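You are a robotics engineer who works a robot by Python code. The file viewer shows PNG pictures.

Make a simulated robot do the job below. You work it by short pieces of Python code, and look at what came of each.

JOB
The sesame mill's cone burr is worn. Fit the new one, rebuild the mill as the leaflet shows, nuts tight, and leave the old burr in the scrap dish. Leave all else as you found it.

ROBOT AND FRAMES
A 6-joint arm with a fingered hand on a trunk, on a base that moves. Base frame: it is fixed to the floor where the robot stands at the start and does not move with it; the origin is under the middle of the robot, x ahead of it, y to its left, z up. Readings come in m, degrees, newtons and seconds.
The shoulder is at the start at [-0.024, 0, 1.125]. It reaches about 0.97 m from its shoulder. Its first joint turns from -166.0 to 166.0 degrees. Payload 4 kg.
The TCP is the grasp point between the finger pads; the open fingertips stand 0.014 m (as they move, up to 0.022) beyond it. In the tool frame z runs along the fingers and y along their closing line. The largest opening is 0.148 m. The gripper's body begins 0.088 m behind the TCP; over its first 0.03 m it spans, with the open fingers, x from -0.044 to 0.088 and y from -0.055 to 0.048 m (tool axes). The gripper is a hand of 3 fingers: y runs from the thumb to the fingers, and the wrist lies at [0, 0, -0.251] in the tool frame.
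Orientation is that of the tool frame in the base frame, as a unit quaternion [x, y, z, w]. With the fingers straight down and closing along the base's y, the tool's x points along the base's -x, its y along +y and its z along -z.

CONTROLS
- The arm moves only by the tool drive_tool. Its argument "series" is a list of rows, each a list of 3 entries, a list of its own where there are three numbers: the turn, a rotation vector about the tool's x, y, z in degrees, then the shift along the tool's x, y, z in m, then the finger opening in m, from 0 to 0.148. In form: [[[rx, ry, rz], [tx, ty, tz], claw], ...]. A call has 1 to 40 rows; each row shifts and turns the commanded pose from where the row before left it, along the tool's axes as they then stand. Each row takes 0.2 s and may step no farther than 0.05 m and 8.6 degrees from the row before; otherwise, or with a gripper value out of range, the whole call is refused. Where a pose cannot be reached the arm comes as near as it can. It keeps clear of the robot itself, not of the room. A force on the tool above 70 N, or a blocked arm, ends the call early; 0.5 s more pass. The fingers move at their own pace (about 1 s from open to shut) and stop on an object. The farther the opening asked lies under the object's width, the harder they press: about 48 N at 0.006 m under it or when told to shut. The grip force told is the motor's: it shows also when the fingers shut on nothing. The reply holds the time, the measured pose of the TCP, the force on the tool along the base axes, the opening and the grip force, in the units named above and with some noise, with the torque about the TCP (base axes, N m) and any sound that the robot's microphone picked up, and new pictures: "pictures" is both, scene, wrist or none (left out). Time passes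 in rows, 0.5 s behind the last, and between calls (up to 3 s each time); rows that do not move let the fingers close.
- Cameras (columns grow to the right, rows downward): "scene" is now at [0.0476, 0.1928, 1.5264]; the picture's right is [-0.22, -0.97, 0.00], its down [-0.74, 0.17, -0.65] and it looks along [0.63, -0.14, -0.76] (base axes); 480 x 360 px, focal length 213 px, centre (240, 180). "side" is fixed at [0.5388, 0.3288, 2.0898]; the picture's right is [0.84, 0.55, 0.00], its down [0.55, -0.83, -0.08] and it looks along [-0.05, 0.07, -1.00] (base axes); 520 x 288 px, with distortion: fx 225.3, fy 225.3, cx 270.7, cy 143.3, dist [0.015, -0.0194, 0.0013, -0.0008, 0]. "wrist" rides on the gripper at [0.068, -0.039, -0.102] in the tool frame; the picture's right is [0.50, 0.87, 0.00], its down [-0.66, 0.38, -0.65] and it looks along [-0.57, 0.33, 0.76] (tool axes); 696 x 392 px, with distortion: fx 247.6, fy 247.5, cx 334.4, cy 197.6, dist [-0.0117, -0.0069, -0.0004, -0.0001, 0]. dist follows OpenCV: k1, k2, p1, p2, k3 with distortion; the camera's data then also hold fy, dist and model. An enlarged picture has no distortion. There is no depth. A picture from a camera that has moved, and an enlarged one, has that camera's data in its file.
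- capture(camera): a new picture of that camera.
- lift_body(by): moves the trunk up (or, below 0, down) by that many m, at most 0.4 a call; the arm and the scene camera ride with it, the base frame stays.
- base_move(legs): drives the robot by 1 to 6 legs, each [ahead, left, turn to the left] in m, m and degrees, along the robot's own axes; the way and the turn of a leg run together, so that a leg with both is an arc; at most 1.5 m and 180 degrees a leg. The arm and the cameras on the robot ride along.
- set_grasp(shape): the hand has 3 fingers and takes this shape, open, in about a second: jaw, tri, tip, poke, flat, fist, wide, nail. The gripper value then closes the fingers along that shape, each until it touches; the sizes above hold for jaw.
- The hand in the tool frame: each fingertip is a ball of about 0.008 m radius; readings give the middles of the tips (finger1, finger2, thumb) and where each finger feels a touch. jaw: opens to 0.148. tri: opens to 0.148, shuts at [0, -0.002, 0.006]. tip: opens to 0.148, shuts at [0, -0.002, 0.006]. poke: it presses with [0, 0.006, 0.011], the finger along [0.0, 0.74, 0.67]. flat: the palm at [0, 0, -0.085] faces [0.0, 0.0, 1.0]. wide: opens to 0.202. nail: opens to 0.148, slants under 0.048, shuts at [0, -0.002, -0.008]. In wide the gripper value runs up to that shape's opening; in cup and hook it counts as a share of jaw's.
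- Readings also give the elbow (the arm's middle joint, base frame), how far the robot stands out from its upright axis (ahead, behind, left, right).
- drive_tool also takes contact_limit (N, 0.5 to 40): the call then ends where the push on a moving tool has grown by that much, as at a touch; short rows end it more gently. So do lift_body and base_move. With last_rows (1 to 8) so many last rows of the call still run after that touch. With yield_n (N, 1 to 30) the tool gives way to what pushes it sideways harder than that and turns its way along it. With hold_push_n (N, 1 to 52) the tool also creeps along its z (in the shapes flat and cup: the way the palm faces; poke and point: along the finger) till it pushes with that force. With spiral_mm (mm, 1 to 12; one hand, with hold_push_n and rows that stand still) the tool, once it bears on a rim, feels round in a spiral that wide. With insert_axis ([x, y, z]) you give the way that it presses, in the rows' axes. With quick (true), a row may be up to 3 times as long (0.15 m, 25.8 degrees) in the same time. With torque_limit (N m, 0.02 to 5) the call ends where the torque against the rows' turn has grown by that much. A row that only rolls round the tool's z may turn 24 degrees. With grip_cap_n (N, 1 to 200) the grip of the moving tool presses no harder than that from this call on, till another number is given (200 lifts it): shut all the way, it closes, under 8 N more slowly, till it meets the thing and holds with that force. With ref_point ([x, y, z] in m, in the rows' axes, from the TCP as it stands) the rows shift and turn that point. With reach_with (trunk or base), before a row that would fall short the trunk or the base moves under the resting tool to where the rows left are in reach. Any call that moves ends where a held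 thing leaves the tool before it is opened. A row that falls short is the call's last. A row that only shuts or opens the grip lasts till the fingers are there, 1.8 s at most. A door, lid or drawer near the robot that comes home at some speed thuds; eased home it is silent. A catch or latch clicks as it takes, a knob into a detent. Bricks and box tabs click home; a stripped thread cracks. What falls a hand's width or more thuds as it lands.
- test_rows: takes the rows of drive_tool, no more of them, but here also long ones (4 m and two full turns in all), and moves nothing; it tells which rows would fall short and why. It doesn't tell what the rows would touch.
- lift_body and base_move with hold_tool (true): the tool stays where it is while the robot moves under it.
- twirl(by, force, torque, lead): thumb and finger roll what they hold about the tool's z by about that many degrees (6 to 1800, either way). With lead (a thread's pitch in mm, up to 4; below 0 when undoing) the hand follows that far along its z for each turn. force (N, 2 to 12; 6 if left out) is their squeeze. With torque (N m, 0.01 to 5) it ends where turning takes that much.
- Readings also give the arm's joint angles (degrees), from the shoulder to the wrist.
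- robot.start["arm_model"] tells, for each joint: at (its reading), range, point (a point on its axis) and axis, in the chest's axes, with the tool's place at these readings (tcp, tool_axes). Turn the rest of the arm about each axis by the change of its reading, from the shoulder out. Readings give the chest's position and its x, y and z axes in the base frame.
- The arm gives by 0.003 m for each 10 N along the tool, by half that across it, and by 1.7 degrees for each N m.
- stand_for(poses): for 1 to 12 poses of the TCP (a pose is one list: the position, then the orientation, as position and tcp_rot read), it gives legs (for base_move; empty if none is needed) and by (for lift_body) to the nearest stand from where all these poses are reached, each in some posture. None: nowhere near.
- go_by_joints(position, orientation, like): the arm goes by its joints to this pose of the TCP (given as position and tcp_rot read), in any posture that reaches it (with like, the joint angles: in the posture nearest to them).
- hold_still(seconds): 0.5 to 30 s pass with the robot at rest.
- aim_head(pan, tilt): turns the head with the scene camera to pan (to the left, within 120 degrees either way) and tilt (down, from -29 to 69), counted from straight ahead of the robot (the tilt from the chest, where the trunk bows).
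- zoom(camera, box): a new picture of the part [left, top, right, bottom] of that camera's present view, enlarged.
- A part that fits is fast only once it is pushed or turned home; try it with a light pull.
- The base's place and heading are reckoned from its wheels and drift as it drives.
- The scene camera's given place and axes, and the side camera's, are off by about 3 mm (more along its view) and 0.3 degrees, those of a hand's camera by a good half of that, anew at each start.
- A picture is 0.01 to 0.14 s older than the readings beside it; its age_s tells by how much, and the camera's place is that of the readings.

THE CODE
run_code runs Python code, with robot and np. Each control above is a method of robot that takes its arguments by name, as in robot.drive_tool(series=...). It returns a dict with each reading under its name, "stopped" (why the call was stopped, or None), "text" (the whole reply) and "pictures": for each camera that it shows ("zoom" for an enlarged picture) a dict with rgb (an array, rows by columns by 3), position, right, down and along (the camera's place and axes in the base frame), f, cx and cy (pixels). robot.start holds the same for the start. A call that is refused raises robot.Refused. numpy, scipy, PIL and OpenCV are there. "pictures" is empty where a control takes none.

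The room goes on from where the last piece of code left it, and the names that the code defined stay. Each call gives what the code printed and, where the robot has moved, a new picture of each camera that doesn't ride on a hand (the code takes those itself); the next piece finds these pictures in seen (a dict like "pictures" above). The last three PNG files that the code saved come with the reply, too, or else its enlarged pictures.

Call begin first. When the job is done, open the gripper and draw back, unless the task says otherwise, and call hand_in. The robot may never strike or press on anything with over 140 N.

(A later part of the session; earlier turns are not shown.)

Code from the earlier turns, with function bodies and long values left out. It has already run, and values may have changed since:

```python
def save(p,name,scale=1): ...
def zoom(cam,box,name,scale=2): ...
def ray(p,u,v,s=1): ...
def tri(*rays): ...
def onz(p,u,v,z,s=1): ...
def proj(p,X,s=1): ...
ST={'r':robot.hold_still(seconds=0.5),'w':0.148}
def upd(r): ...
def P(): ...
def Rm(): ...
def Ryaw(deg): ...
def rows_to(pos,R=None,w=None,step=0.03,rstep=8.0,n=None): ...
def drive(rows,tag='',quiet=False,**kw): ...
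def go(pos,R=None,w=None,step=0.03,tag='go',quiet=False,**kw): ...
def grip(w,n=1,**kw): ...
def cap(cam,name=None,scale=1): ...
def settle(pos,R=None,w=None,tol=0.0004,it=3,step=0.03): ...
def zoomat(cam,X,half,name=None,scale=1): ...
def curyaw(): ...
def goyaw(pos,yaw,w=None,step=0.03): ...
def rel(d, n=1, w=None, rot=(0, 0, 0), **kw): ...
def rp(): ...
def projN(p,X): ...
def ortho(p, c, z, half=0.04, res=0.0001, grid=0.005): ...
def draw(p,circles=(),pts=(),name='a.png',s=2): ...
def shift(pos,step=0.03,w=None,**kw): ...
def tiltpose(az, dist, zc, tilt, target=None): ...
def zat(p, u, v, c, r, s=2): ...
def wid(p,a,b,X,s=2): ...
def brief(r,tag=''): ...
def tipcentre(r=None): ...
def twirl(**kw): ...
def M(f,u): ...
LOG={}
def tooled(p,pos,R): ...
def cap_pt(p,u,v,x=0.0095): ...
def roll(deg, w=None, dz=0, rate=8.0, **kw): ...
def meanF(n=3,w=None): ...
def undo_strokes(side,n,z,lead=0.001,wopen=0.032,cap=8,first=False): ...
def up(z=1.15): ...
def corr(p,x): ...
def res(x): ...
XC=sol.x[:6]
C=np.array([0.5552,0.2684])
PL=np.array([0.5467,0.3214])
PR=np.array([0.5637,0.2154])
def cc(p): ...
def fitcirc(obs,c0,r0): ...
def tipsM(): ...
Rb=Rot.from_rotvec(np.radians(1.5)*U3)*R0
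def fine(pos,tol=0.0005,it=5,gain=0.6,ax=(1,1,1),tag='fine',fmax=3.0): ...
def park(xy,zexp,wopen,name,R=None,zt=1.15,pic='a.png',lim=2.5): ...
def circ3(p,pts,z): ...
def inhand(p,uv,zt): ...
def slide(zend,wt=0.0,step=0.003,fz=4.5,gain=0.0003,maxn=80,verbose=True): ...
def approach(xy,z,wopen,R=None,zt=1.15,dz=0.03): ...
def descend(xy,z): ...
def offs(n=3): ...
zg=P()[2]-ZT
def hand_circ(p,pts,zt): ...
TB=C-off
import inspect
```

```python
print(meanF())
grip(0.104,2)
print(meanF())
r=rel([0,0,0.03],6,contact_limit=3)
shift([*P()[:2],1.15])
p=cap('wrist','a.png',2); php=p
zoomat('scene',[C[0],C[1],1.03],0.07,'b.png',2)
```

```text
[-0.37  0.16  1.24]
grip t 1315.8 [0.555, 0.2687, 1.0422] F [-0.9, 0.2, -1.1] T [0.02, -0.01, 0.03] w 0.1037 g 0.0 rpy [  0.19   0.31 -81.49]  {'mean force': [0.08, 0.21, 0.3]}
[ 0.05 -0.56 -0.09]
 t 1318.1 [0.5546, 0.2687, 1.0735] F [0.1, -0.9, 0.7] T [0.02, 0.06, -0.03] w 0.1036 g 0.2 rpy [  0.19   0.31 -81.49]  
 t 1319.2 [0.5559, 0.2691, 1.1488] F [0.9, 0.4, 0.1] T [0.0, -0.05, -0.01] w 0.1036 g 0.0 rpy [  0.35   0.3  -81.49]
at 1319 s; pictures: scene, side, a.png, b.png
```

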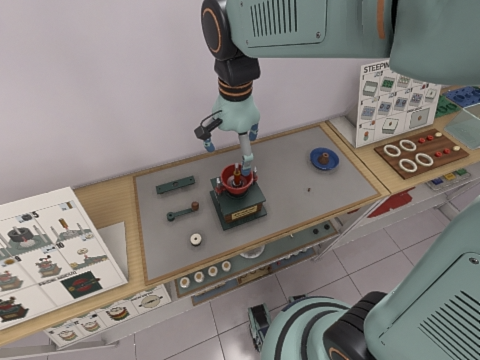

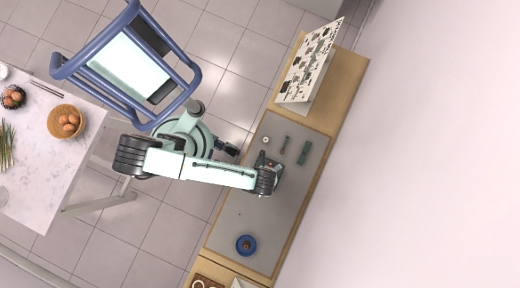

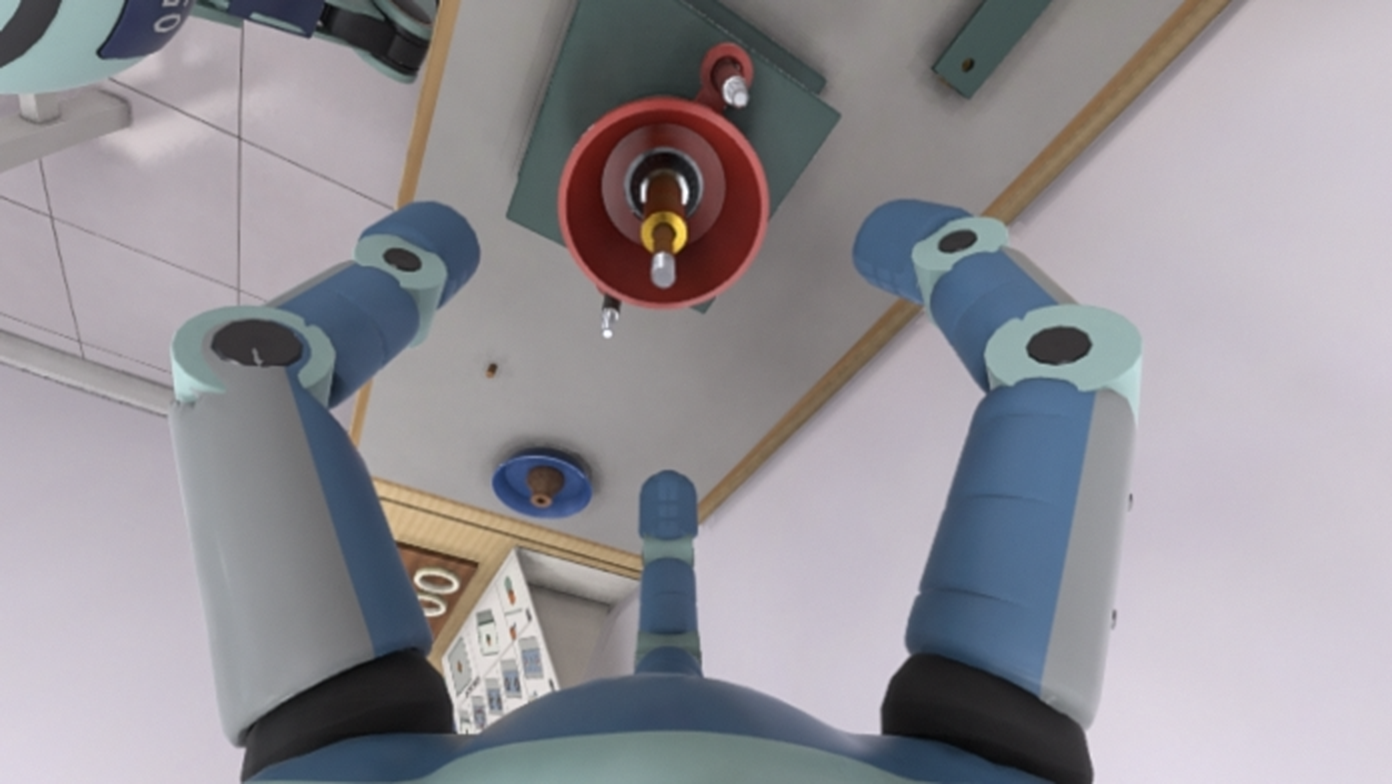

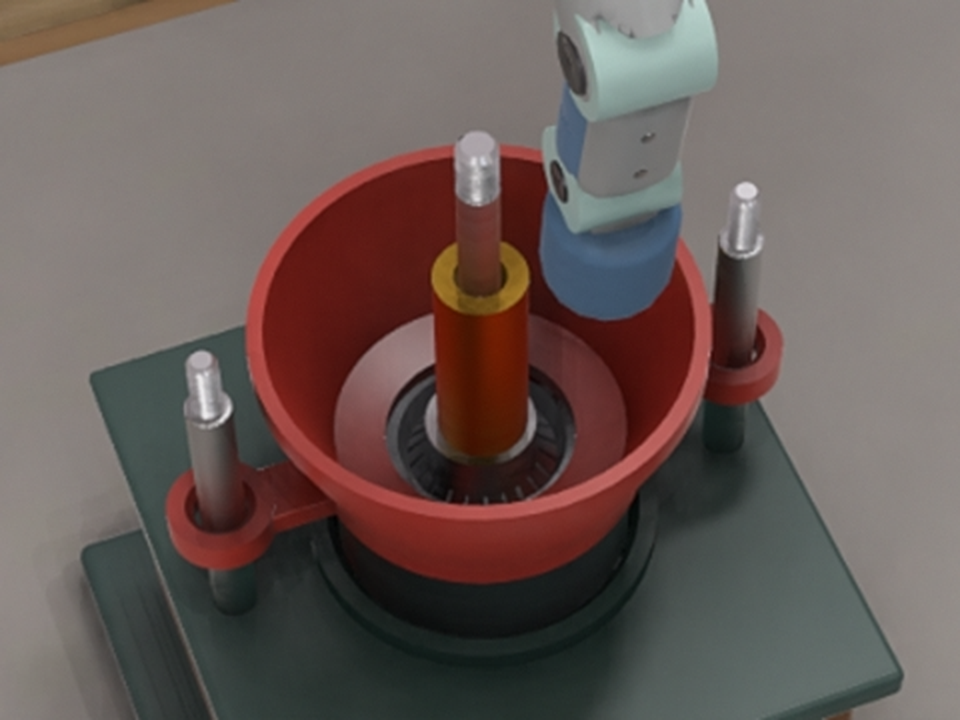

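```python
pts=[(559,200),(769,205),(664,97),(664,308)]
for z in (1.0445,1.0465,1.0485): print(z,circ3(php,pts,z))
print(LOG['bridge'],LOG['bridge_grasp'])
pb,Rb,_=LOG['bridge']
go([pb[0],pb[1],1.15],Rb,0.056)
shift([pb[0],pb[1],0.96]); fine([pb[0],pb[1],0.95])
pbr=cap('wrist','a.png',2)
zoomat('scene',[0.6638,0.4655,0.91],0.07,'b.png',2)
```

```text
1.0445 (array([0.5521, 0.2689]), np.float64(0.04387630382993132))
1.0465 (array([0.5516, 0.2695]), np.float64(0.043452254536294706))
1.0485 (array([0.5512, 0.2701]), np.float64(0.043028205242650795))
(array([0.6724, 0.4668, 0.9078]), Rotation.from_matrix(array([[-0.1606,  0.9864, -0.0338],
                            [ 0.987 ,  0.1606, -0.0027],
                            [ 0.0027, -0.0338, -0.9994]]))) (array([0.5643, 0.2705, 1.052 ]), Rotation.from_matrix(array([[-0.1606,  0.9864, -0.0338],
                            [ 0.987 ,  0.1606, -0.0027],
                            [ 0.0027, -0.0338, -0.9994]])))
Traceback (most recent call last):
  File "code95", line 4, in <module>
    pb,Rb,_=LOG['bridge']
    ^^^^^^^
ValueError: not enough values to unpack (expected 3, got 2)
at 1319 s; pictures: none, as the robot has not moved
```

```python
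print('tip',onz(cc(php),663,274,1.0992,2))
pb,Rb=LOG['bridge']
go([pb[0],pb[1],1.15],Rb,0.056)
shift([pb[0],pb[1],0.96]); fine([pb[0],pb[1],0.95])
pbr=cap('wrist','a.png',2)
zoomat('scene',[0.6638,0.4655,0.91],0.07,'b.png',2)
save(LOG['bridge_pic'],'c.png',2)
```

```text
tip [0.551  0.2697 1.0992]
go t 1321.2 [0.6725, 0.4643, 1.1484] F [0.7, 0.7, -0.2] T [-0.01, 0.02, -0.04] w 0.0567 g 0.1 rpy [ -2.68  -0.02 -80.34]  
 t 1323.0 [0.6723, 0.4681, 0.9593] F [-1.1, 0.3, 0.2] T [-0.03, 0.02, 0.04] w 0.0568 g 0.0 rpy [ -2.61  -0.1  -80.34]  
fine t 1324.6 [0.6722, 0.4671, 0.9502] F [-0.1, 0.2, -0.4] T [0.04, 0.01, -0.02] w 0.0568 g 0.0 rpy [ -2.52  -0.03 -80.34]
at 1325 s; pictures: scene, side, a.png, b.png, c.png
```

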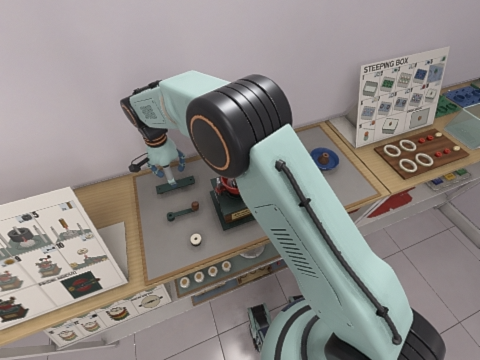

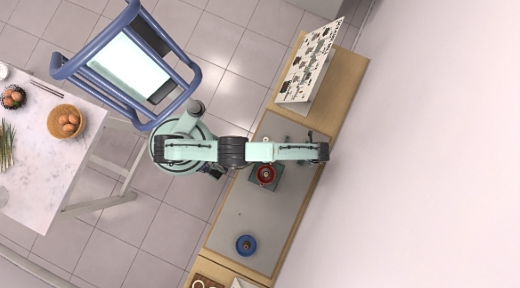

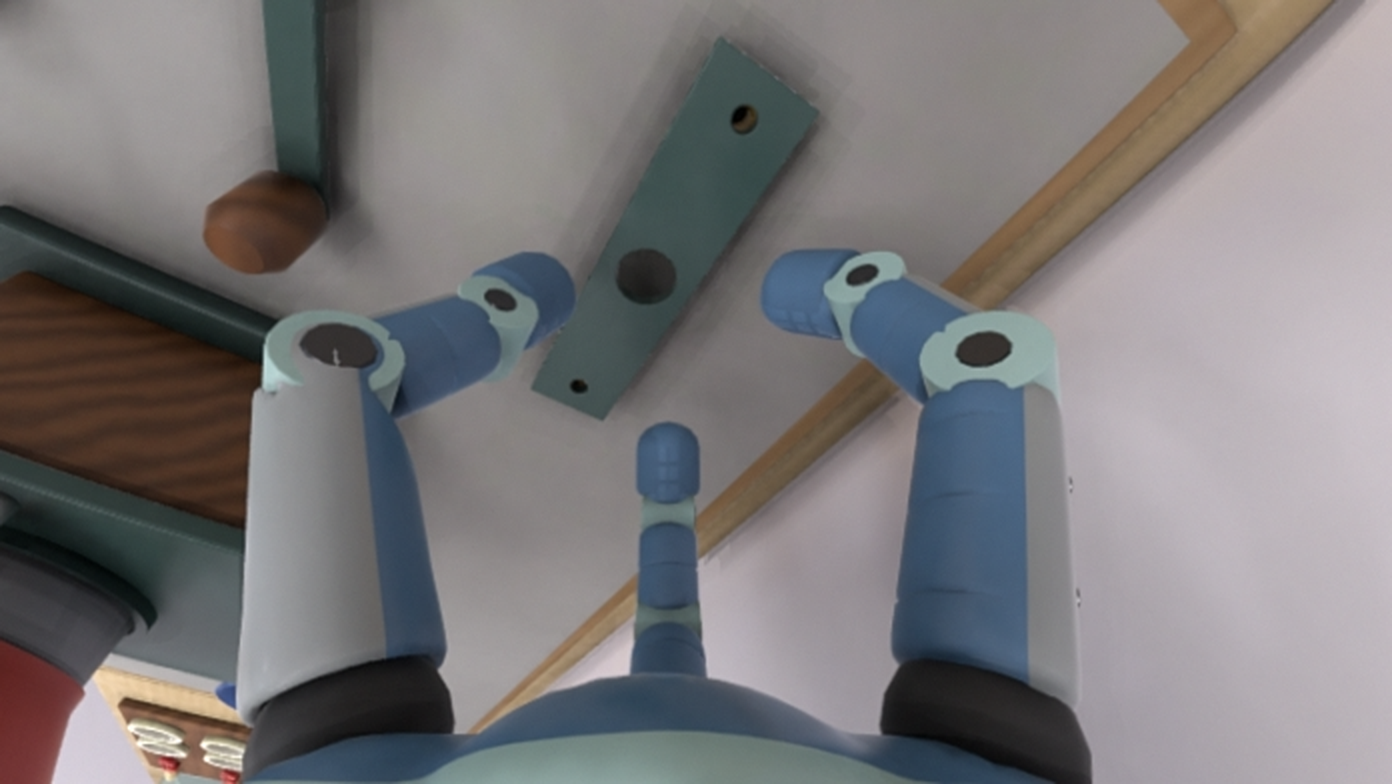

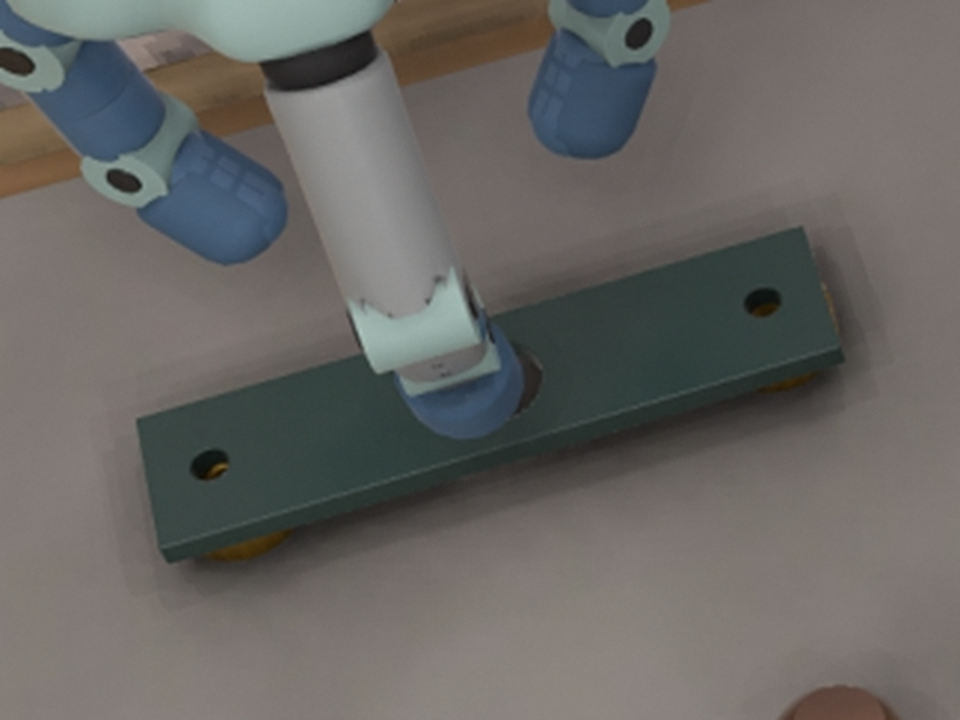

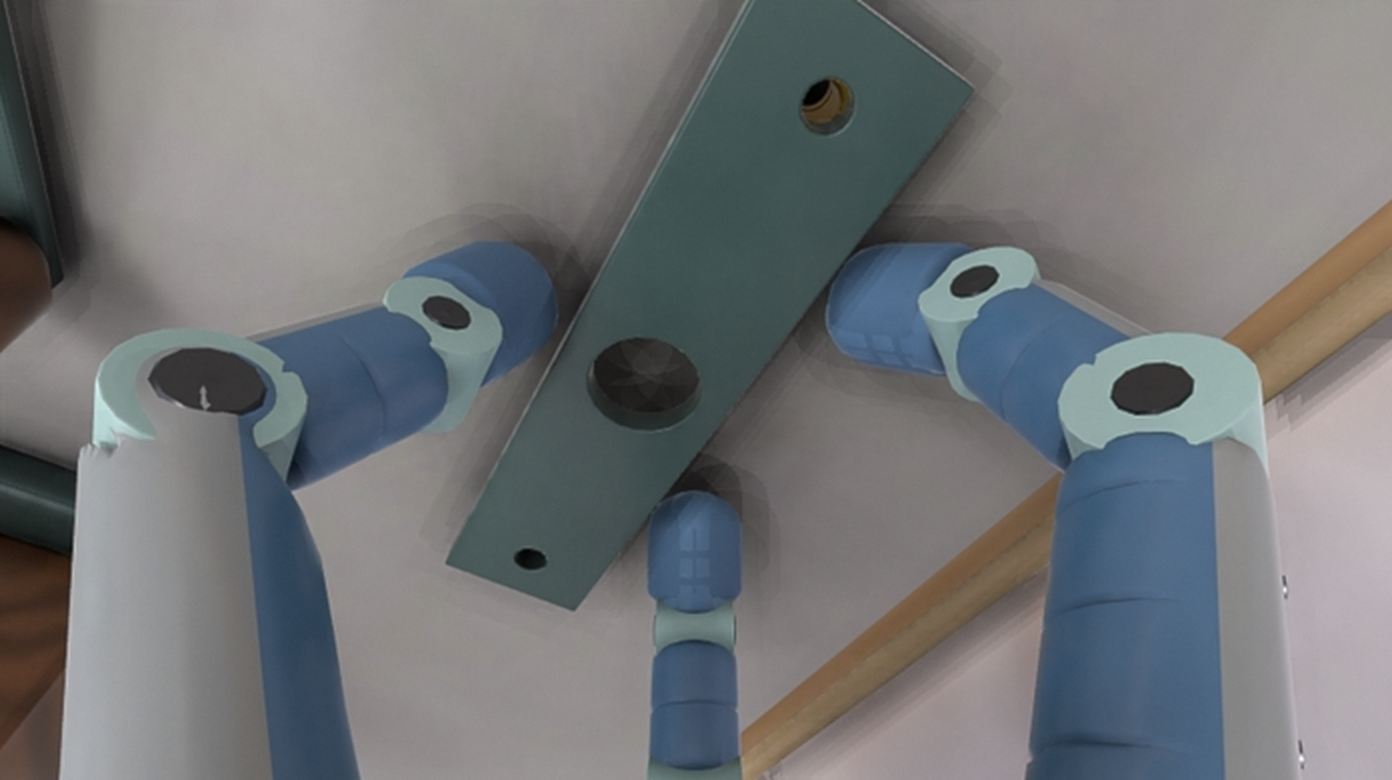

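```python
print(XC)
for uv in [(744,119),(646,276),(579,386)]: print(onz(cc(pbr),*uv,0.9077,2), onz(pbr,*uv,0.9077,2))
q=LOG['bridge_pic']
for uv in [(827,105),(643,384),(530,559)]: print(onz(cc(q),*uv,0.9077,2), onz(q,*uv,0.9077,2))
print(onz(php,663,274,1.0992,2))
print({k:v for k,v in pbr.items() if k!='rgb'})
```

```text
[ 0.001  -0.0005  0.0021  0.0004 -0.0007 -0.0011]
[0.6534 0.5174 0.9077] [0.6538 0.5161 0.9077]
[0.6612 0.4648 0.9077] [0.6617 0.4636 0.9077]
[0.6696 0.4117 0.9077] [0.6702 0.4105 0.9077]
[0.6546 0.517  0.9077] [0.655  0.5157 0.9077]
[0.6626 0.4643 0.9077] [0.6631 0.4632 0.9077]
[0.6711 0.4114 0.9077] [0.6717 0.4103 0.9077]
[0.5515 0.2685 1.0992]
{'position': array([0.6259, 0.5277, 1.0555]), 'right': array([ 0.7705,  0.6364, -0.0382]), 'down': array([ 0.5096, -0.5786,  0.6368]), 'along': array([ 0.3831, -0.5101, -0.7701]), 'f': 247.6, 'cx': 334.4, 'cy': 197.6, 'fy': 247.5, 'dist': array([-0.0117, -0.0069, -0.0004, -0.0001,  0.    ]), 'model': 'radial', 'age_s': 0.048}
at 1325 s; pictures: none, as the robot has not moved
```

```python
xy=[0.6712,0.4662]
go([*xy,0.93],Rb,0.056)
fine([*xy,0.925])
r=shift([*xy,0.909],step=0.004,contact_limit=3)
fine([*xy,0.907],it=6)
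print(meanF())
pg=zoomat('wrist',P()-[0,0,0.01],0.07,'a.png',2)
for uv in [(827,105),(643,384),(530,559)]: pass
print(ST['r']['fingertips'],[ (P()+Rm().apply(t)).round(4) for t in ST['r']['fingertips']])
```

```text
go t 1325.3 [0.6708, 0.4669, 0.9313] F [-1.3, 0.2, -0.4] T [0.0, 0.0, -0.01] w 0.0568 g 0.1 rpy [ -1.86   0.07 -80.92]  
fine t 1327.4 [0.6727, 0.4654, 0.9256] F [-0.1, 0.6, 0.4] T [0.01, -0.02, 0.01] w 0.0568 g 0.0 rpy [ -1.86   0.07 -80.92]  
 t 1328.8 [0.6706, 0.467, 0.9086] F [-0.4, -0.5, 0.0] T [-0.02, 0.0, 0.01] w 0.0568 g 0.1 rpy [ -1.86   0.07 -80.92]  
fine t 1330.5 [0.671, 0.4666, 0.907] F [0.2, 0.4, 0.0] T [-0.01, -0.02, -0.01] w 0.0568 g 0.1 rpy [ -1.86   0.07 -80.92]  
[0.16 0.02 0.27]
[[0.0312, 0.0181, 0.0049], [-0.0306, 0.0182, 0.0066], [-0.0002, -0.0364, 0.0059]] [array([0.6838, 0.5002, 0.9016]), array([0.6936, 0.4392, 0.8998]), array([0.6349, 0.4606, 0.9023])]
at 1331 s; pictures: scene, side, a.png
```

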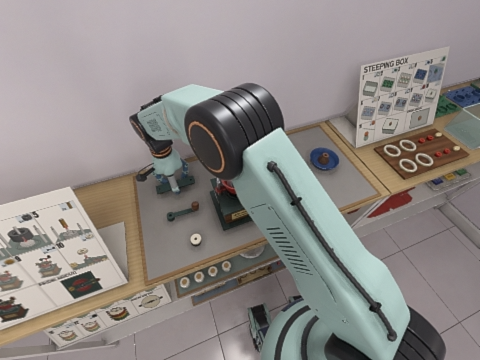

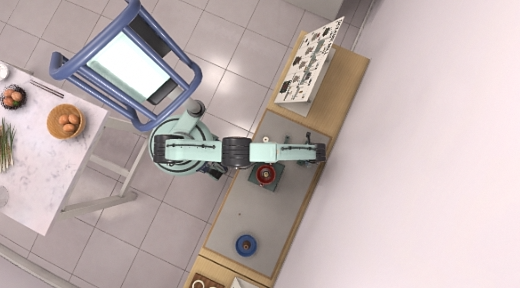

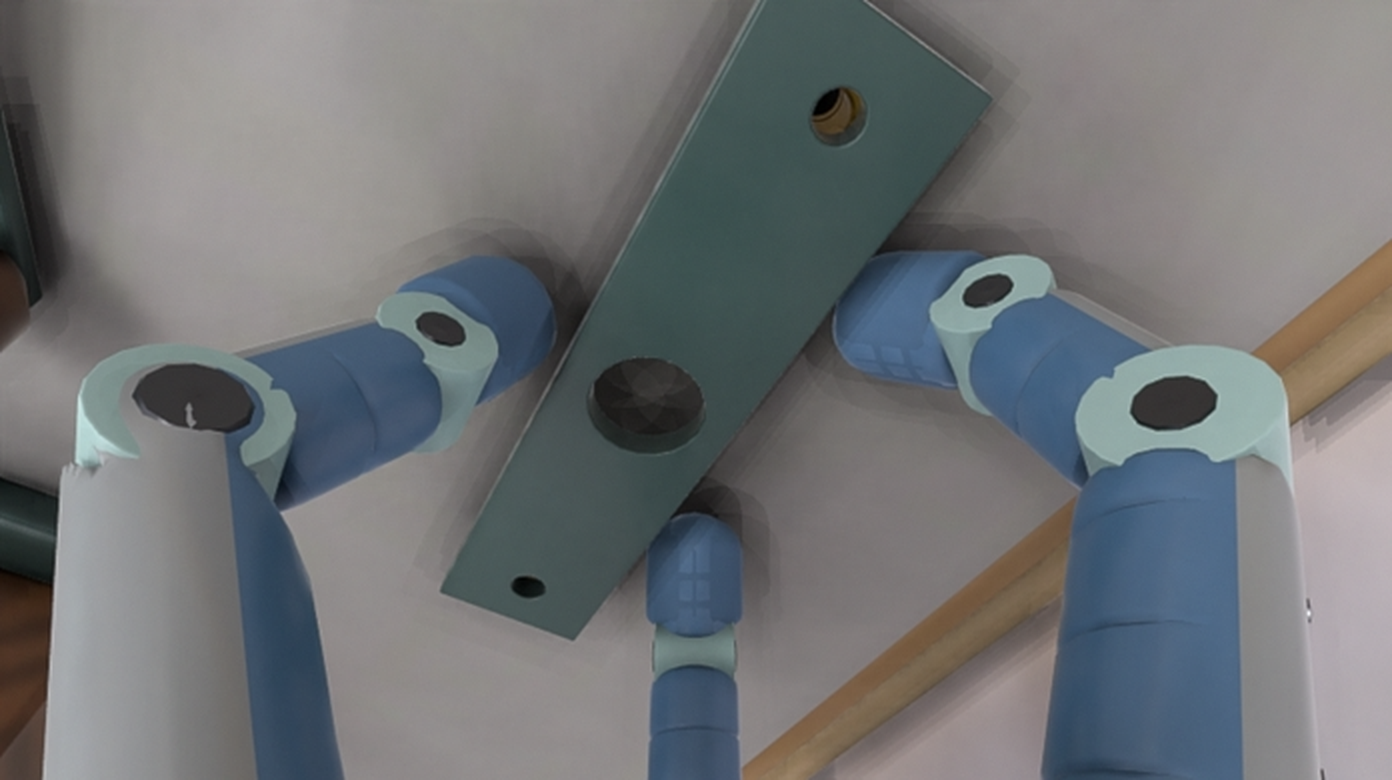

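```python
fine([0.6712,0.4662,0.9076],tol=0.0004,it=4)
grip(0.046,2,grip_cap_n=5)
grip(0.038,4,grip_cap_n=5)
print(ST['r']['fingertips'])
grip(0.036,4,grip_cap_n=8)
print(ST['r']['fingertips'],[ (P()+Rm().apply(t)).round(4) for t in ST['r']['fingertips']])
pg=zoomat('wrist',P()-[0,0,0.01],0.07,'a.png',2)
zoomat('scene',[0.6638,0.4655,0.91],0.07,'b.png',2)
```

```text
fine t 1332.9 [0.6722, 0.4675, 0.9073] F [-0.3, -0.1, -0.2] T [0.0, 0.01, 0.05] w 0.0568 g 0.2 rpy [ -1.86   0.07 -80.92]  
grip t 1334.2 [0.6721, 0.4675, 0.9075] F [-0.6, -0.1, -0.9] T [0.01, 0.0, -0.03] w 0.0468 g 0.0 rpy [ -1.86   0.07 -80.92]  {'mean force': [-0.53, 0.0, -0.2], 'touch': [None, None, [-0.0001, -0.0238, 0.0054]]}
grip t 1335.5 [0.6723, 0.4676, 0.9072] F [-0.2, -0.2, -0.1] T [0.03, -0.02, -0.03] w 0.0435 g 5.4 rpy [ -1.86   0.07 -80.92]  {'mean force': [0.01, 0.05, -0.28], 'touch': [[0.0218, 0.0081, 0.0052], [-0.0221, 0.0079, 0.0049], [0.0002, -0.0242, 0.006]]}
[[0.0222, 0.0136, 0.0047], [-0.0214, 0.0141, 0.0052], [-0.0001, -0.0301, 0.0061]]
grip t 1336.5 [0.6724, 0.4675, 0.9073] F [1.0, 0.3, 0.5] T [0.02, -0.01, -0.01] w 0.0422 g 7.9 rpy [ -1.85   0.23 -80.83]  {'mean force': [0.05, 0.17, -0.02], 'touch': [[0.0213, 0.0069, 0.0048], [-0.0217, 0.0069, 0.0057], [-0.0006, -0.0251, 0.0063]]}
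[[0.0213, 0.0136, 0.0051], [-0.0216, 0.013, 0.0031], [-0.0001, -0.0301, 0.0061]] [array([0.6823, 0.4907, 0.9018]), array([0.6886, 0.4482, 0.9037]), array([0.6425, 0.4626, 0.9022])]
at 1337 s; pictures: scene, side, a.png, b.png
```

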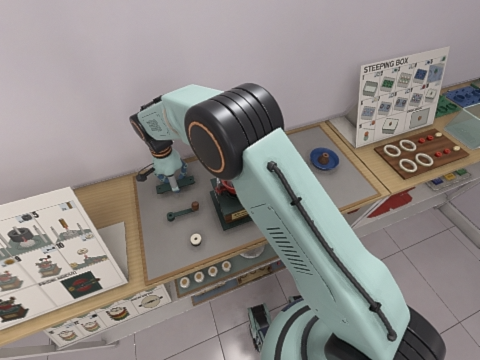

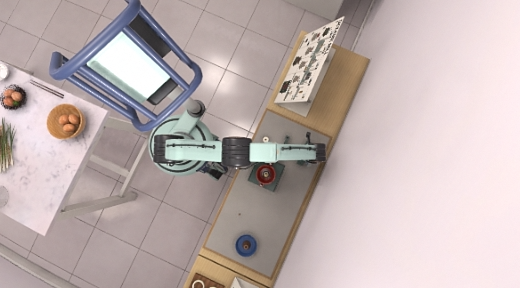

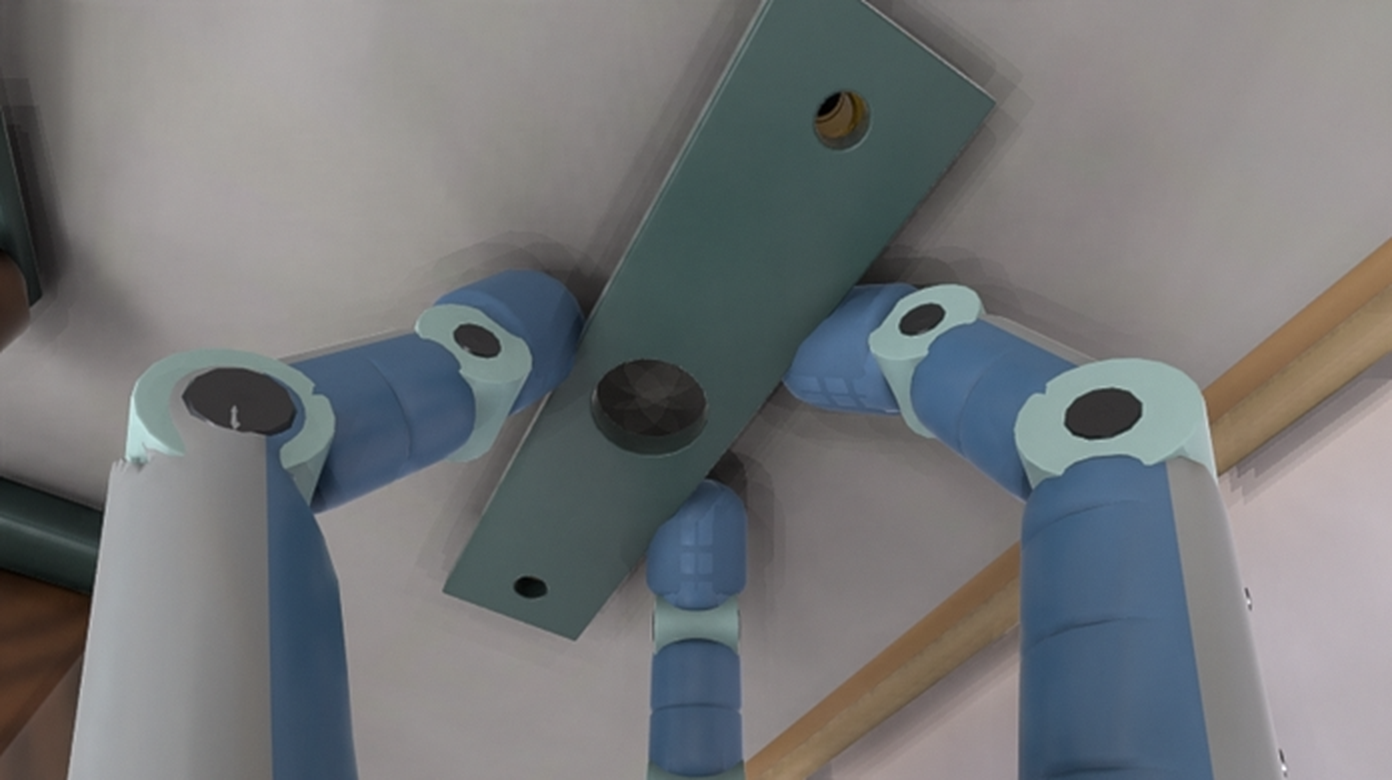

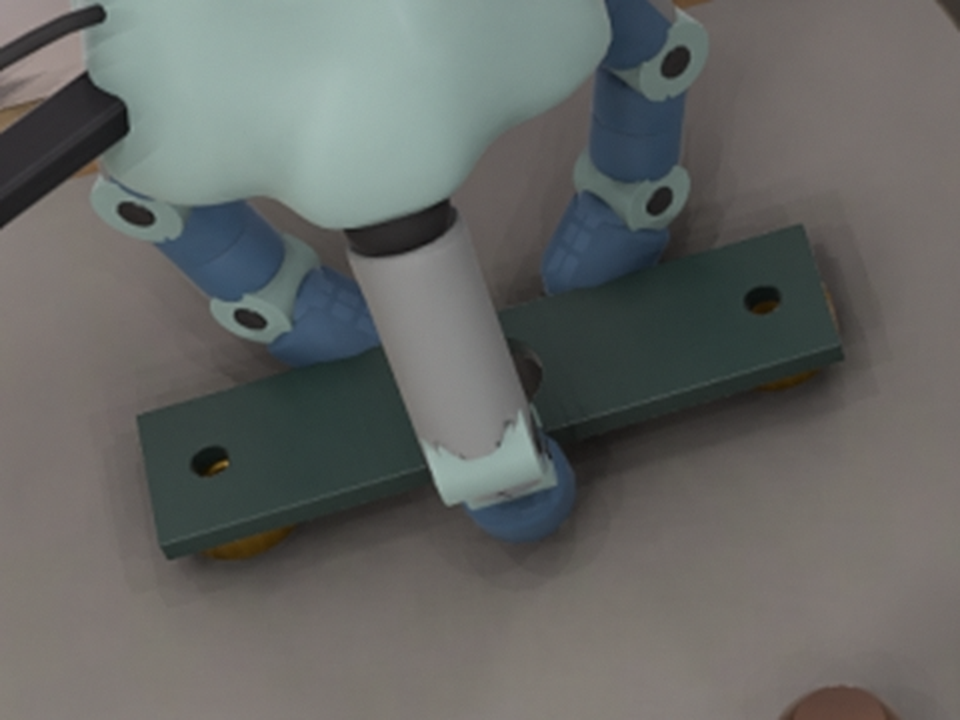

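```python
rel([0,0,0.005],3)
print(meanF(),ST['r']['fingertips'],ST['r']['touch'])
p1=zoomat('wrist',P()-[0,0,0.01],0.07,'a.png',2)
brief(upd(robot.hold_still(seconds=3)))
print(ST['r']['fingertips'])
p2=zoomat('wrist',P()-[0,0,0.01],0.07,'b.png',2)
zoomat('scene',[0.6638,0.4655,0.91],0.07,'c.png',2)
```

```text
t 1337.6 [0.6723, 0.4666, 0.9119] F [0.0, 0.6, -0.8] T [0.02, -0.03, 0.0] w 0.0399 g 8.4 rpy [ -1.86   0.07 -80.92]  {'touch': [[0.0187, 0.0082, 0.0042], [-0.0183, 0.0086, 0.0042], [0.0002, -0.024, 0.0066]]}
[-0.05 -0.25 -1.36] [[0.0175, 0.0141, 0.0038], [-0.0176, 0.0127, 0.0038], [-0.0001, -0.0301, 0.0061]] [[0.0174, 0.0084, 0.0034], [-0.0175, 0.0066, 0.0047], [-0.0006, -0.0235, 0.0067]]
 t 1341.3 [0.6723, 0.4666, 0.9118] F [-0.3, -0.7, -0.8] T [-0.03, -0.02, 0.01] w 0.0403 g 7.9 rpy [ -1.86   0.07 -80.92]  {'mean force': [-0.1, 0.06, -1.65], 'touch': [[0.0171, 0.008, 0.0038], [-0.0185, 0.0077, 0.0038], [-0.0004, -0.025, 0.0062]]}
[[0.0175, 0.0141, 0.0038], [-0.0179, 0.0142, 0.0045], [-0.0001, -0.0301, 0.0061]]
at 1341 s; pictures: scene, side, a.png, b.png, c.png
```

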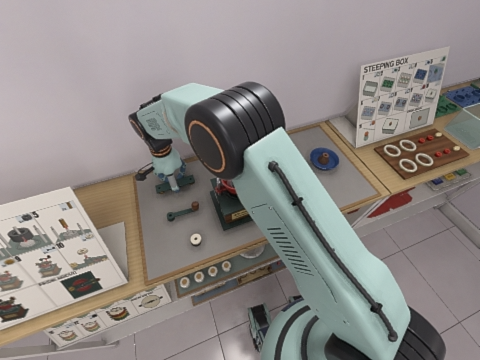

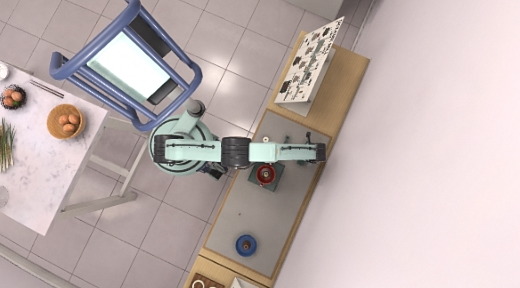

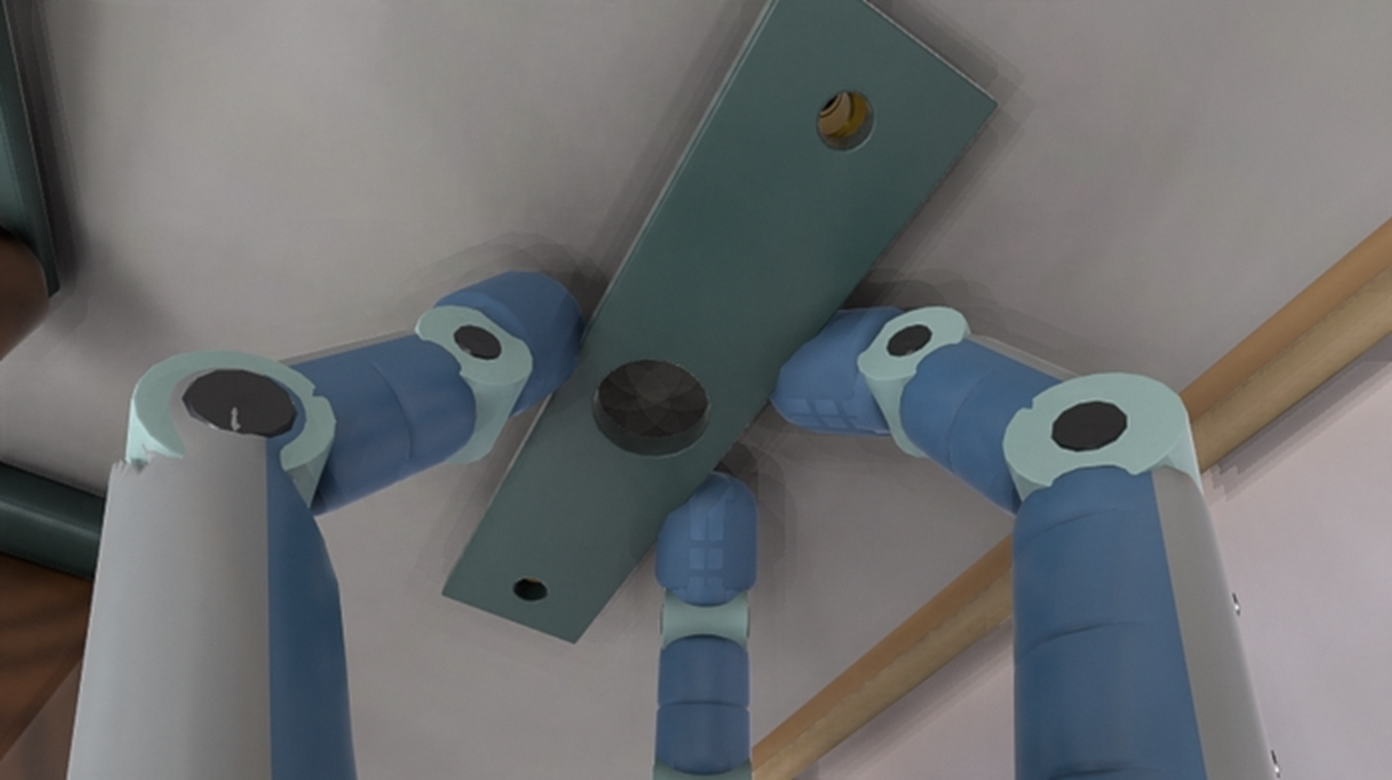

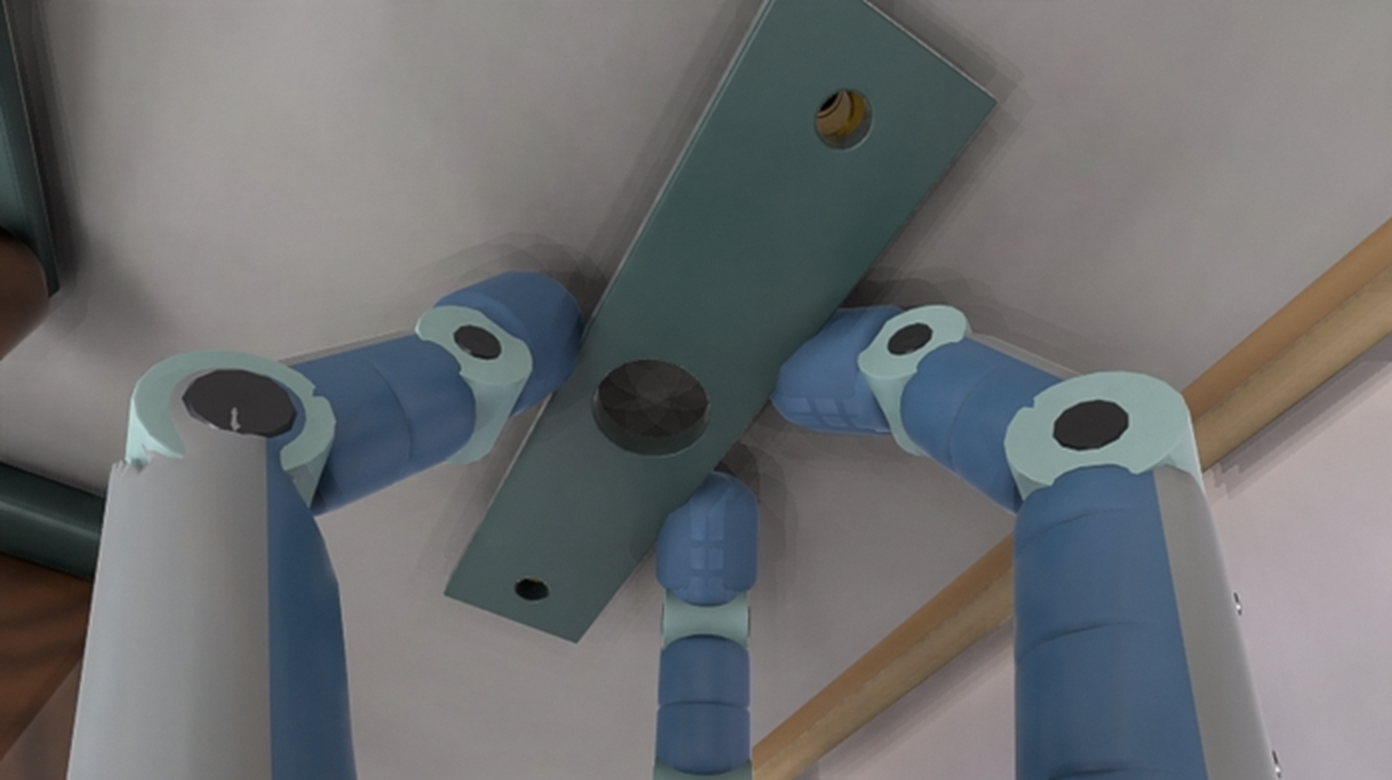

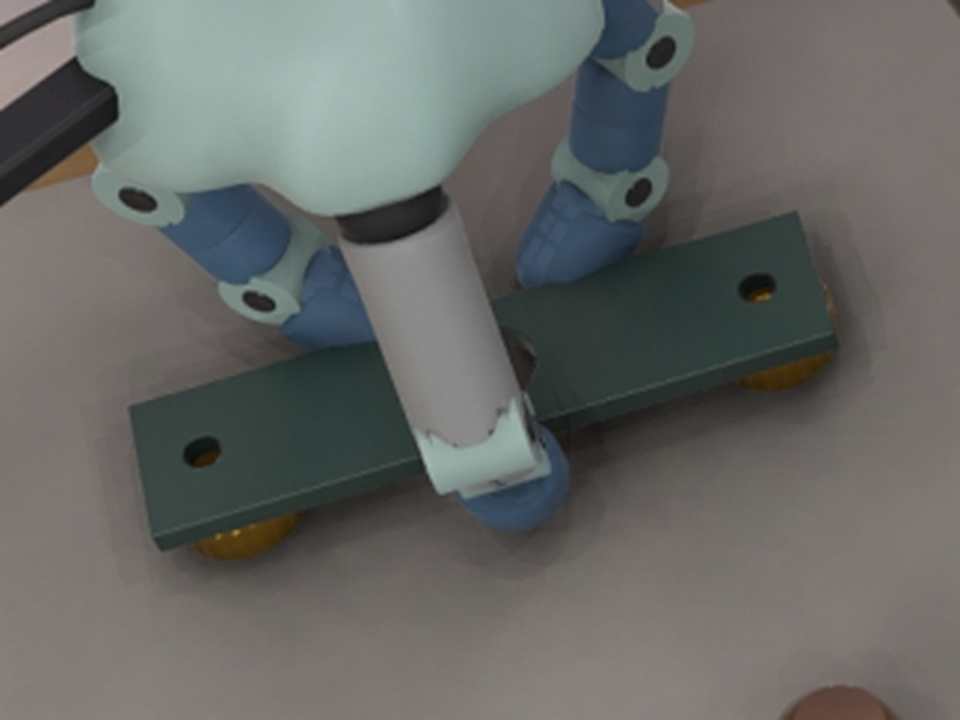

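```python
Hh=[onz(cc(p2),*uv,0.9122,2) for uv in [(843,119),(651,406),(532,589)]]
print(Hh,P())
Htool=[Rm().inv().apply(h-P()) for h in Hh]; print(Htool)
d=Hh[0]-Hh[2]; print('len',np.linalg.norm(d),'ang',np.degrees(np.arctan2(d[1],d[0])),'want',np.degrees(np.arctan2(*(PL-PR)[::-1])),np.linalg.norm(PL-PR))
offB=(Hh[0]+Hh[2])/2-P(); print(offB)
rel([0,0,0.03],6)
shift([*P()[:2],1.135],step=0.015)
print(ST['r']['fingertips'])
tgt=C-offB[:2]
shift([*tgt,1.135],step=0.015)
print(ST['r']['fingertips'],meanF())
fine([*tgt,1.118])
p3=zoomat('wrist',P()-[0,0,0.01],0.07,'a.png',2)
zoomat('scene',[*C,1.08],0.08,'b.png',2)
```

```text
[array([0.6545, 0.5169, 0.9122]), array([0.6623, 0.4655, 0.9122]), array([0.6708, 0.4129, 0.9122])] [0.6723 0.4666 0.9118]
[array([ 0.0525, -0.0096, -0.    ]), array([ 0.0005, -0.0101, -0.0001]), array([-0.0528, -0.01  , -0.0001])]
len 0.10529426628650675 ang 98.89596167619042 want 99.111357044784 0.10735455276791946
[-0.0096 -0.0017  0.0004]
 t 1342.9 [0.6711, 0.4664, 0.9422] F [0.5, 0.0, -1.1] T [-0.01, -0.05, 0.02] w 0.0403 g 8.0 rpy [ -1.86   0.07 -80.92]  {'touch': [[0.0166, 0.0077, 0.0039], [-0.0181, 0.0085, 0.0039], [0.0, -0.0236, 0.0061]]}
 t 1345.9 [0.6693, 0.4661, 1.1331] F [0.1, -0.6, -1.7] T [-0.02, -0.03, 0.01] w 0.0403 g 7.9 rpy [ -1.85   0.23 -80.83]  {'touch': [[0.0171, 0.0076, 0.0035], [-0.0175, 0.0085, 0.0034], [0.0001, -0.0246, 0.0063]]}
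[[0.0175, 0.0141, 0.0038], [-0.0179, 0.0142, 0.0045], [-0.0001, -0.0301, 0.0061]]
 t 1349.4 [0.5636, 0.2701, 1.1347] F [0.4, 0.2, -1.2] T [-0.02, 0.0, 0.02] w 0.0403 g 7.9 rpy [ -1.76   0.3  -80.92]  {'touch': [[0.0167, 0.0075, 0.0037], [-0.0178, 0.0079, 0.0028], [-0.0007, -0.0239, 0.0055]]}
[[0.0175, 0.0141, 0.0038], [-0.0179, 0.0142, 0.0045], [-0.0001, -0.0301, 0.0061]] [ 0.16  0.21 -1.73]
fine t 1352.8 [0.564, 0.2714, 1.1187] F [0.1, -0.1, -1.3] T [-0.05, 0.0, -0.03] w 0.0402 g 7.9 rpy [ -1.62   0.13 -80.83]  {'touch': [[0.0174, 0.0071, 0.0039], [-0.0185, 0.0077, 0.0042], [0.0001, -0.0235, 0.0063]]}
at 1353 s; pictures: scene, side, a.png, b.png
```

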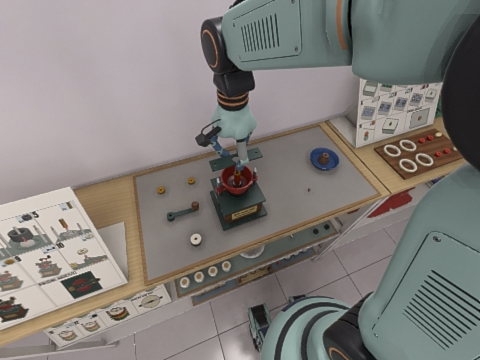

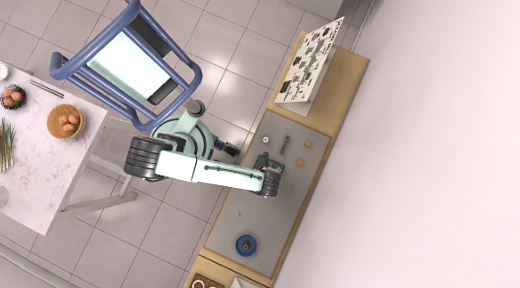

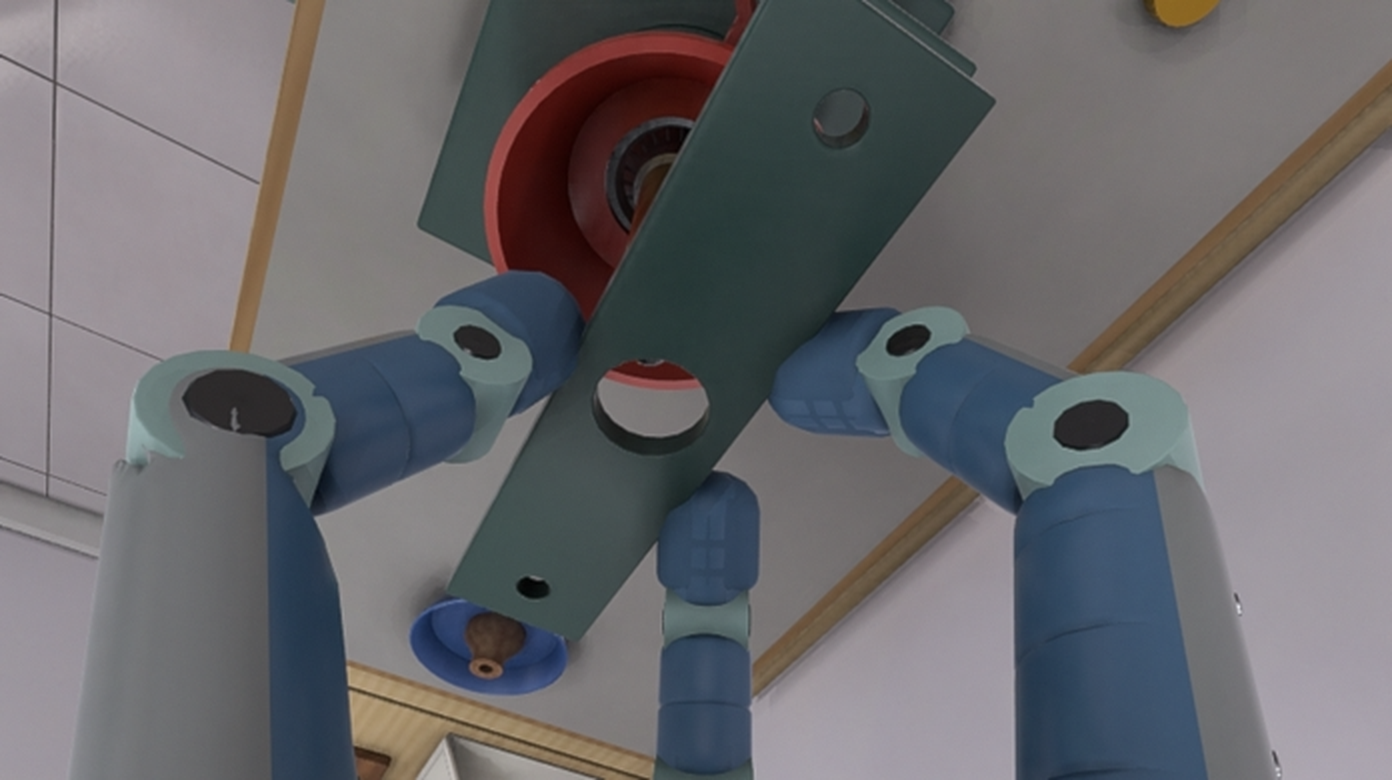

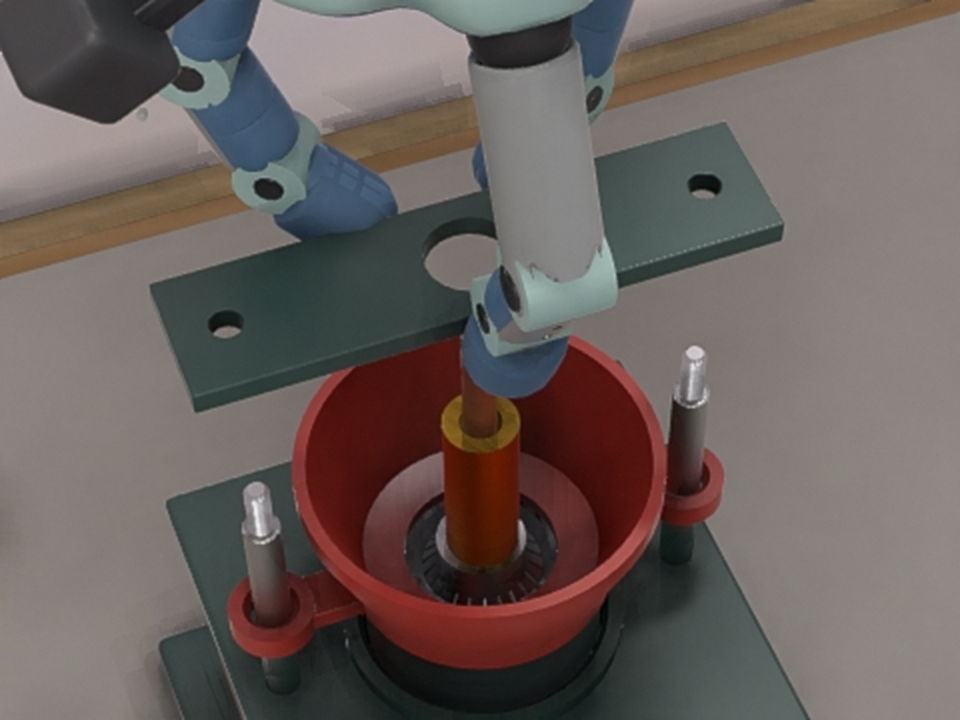

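```python
fine([*tgt,1.110])
c=slide(1.080,wt=1.5,step=0.005,fz=1.5)
fine([*tgt,1.0705])
print(meanF())
p3=zoomat('wrist',P()-[0,0,0.01],0.07,'a.png',2)
p4=zoomat('wrist',[*PL,1.066],0.022,'c.png',2)
s3=zoomat('scene',[*C,1.06],0.055,'b.png',2)
```

```text
fine t 1355.5 [0.5627, 0.2691, 1.1094] F [0.3, -0.5, -1.3] T [0.04, -0.04, -0.05] w 0.0402 g 7.8 rpy [ -1.62   0.13 -80.83]  {'touch': [[0.0178, 0.0064, 0.0039], [-0.018, 0.0082, 0.0042], [0.0, -0.0244, 0.0059]]}
[0.5638, 0.2685, 1.105] [-0.26  0.11 -1.8 ] 
[0.5626, 0.2703, 1.1005] [ 0.17  0.17 -1.68] 
[0.5625, 0.2691, 1.0959] [ 0.17  0.17 -1.64] 
[0.5632, 0.2693, 1.089] [ 0.    0.06 -1.67] 
[0.5627, 0.2685, 1.0852] [ 0.08  0.17 -1.68] 
[0.5632, 0.2694, 1.0795] [ 0.18  0.09 -1.55] 
reached [0.5632 0.2694 1.0795]
fine t 1364.1 [0.5644, 0.271, 1.071] F [0.4, 0.3, -0.8] T [-0.02, -0.01, 0.0] w 0.0402 g 7.7 rpy [ -1.62   0.13 -80.83]  {'touch': [[0.0175, 0.0067, 0.0047], [-0.0179, 0.0077, 0.0042], [-0.0007, -0.0244, 0.0058]]}
[ 0.08  0.1  -1.73]
at 1365 s; pictures: scene, side, a.png, c.png, b.png
```

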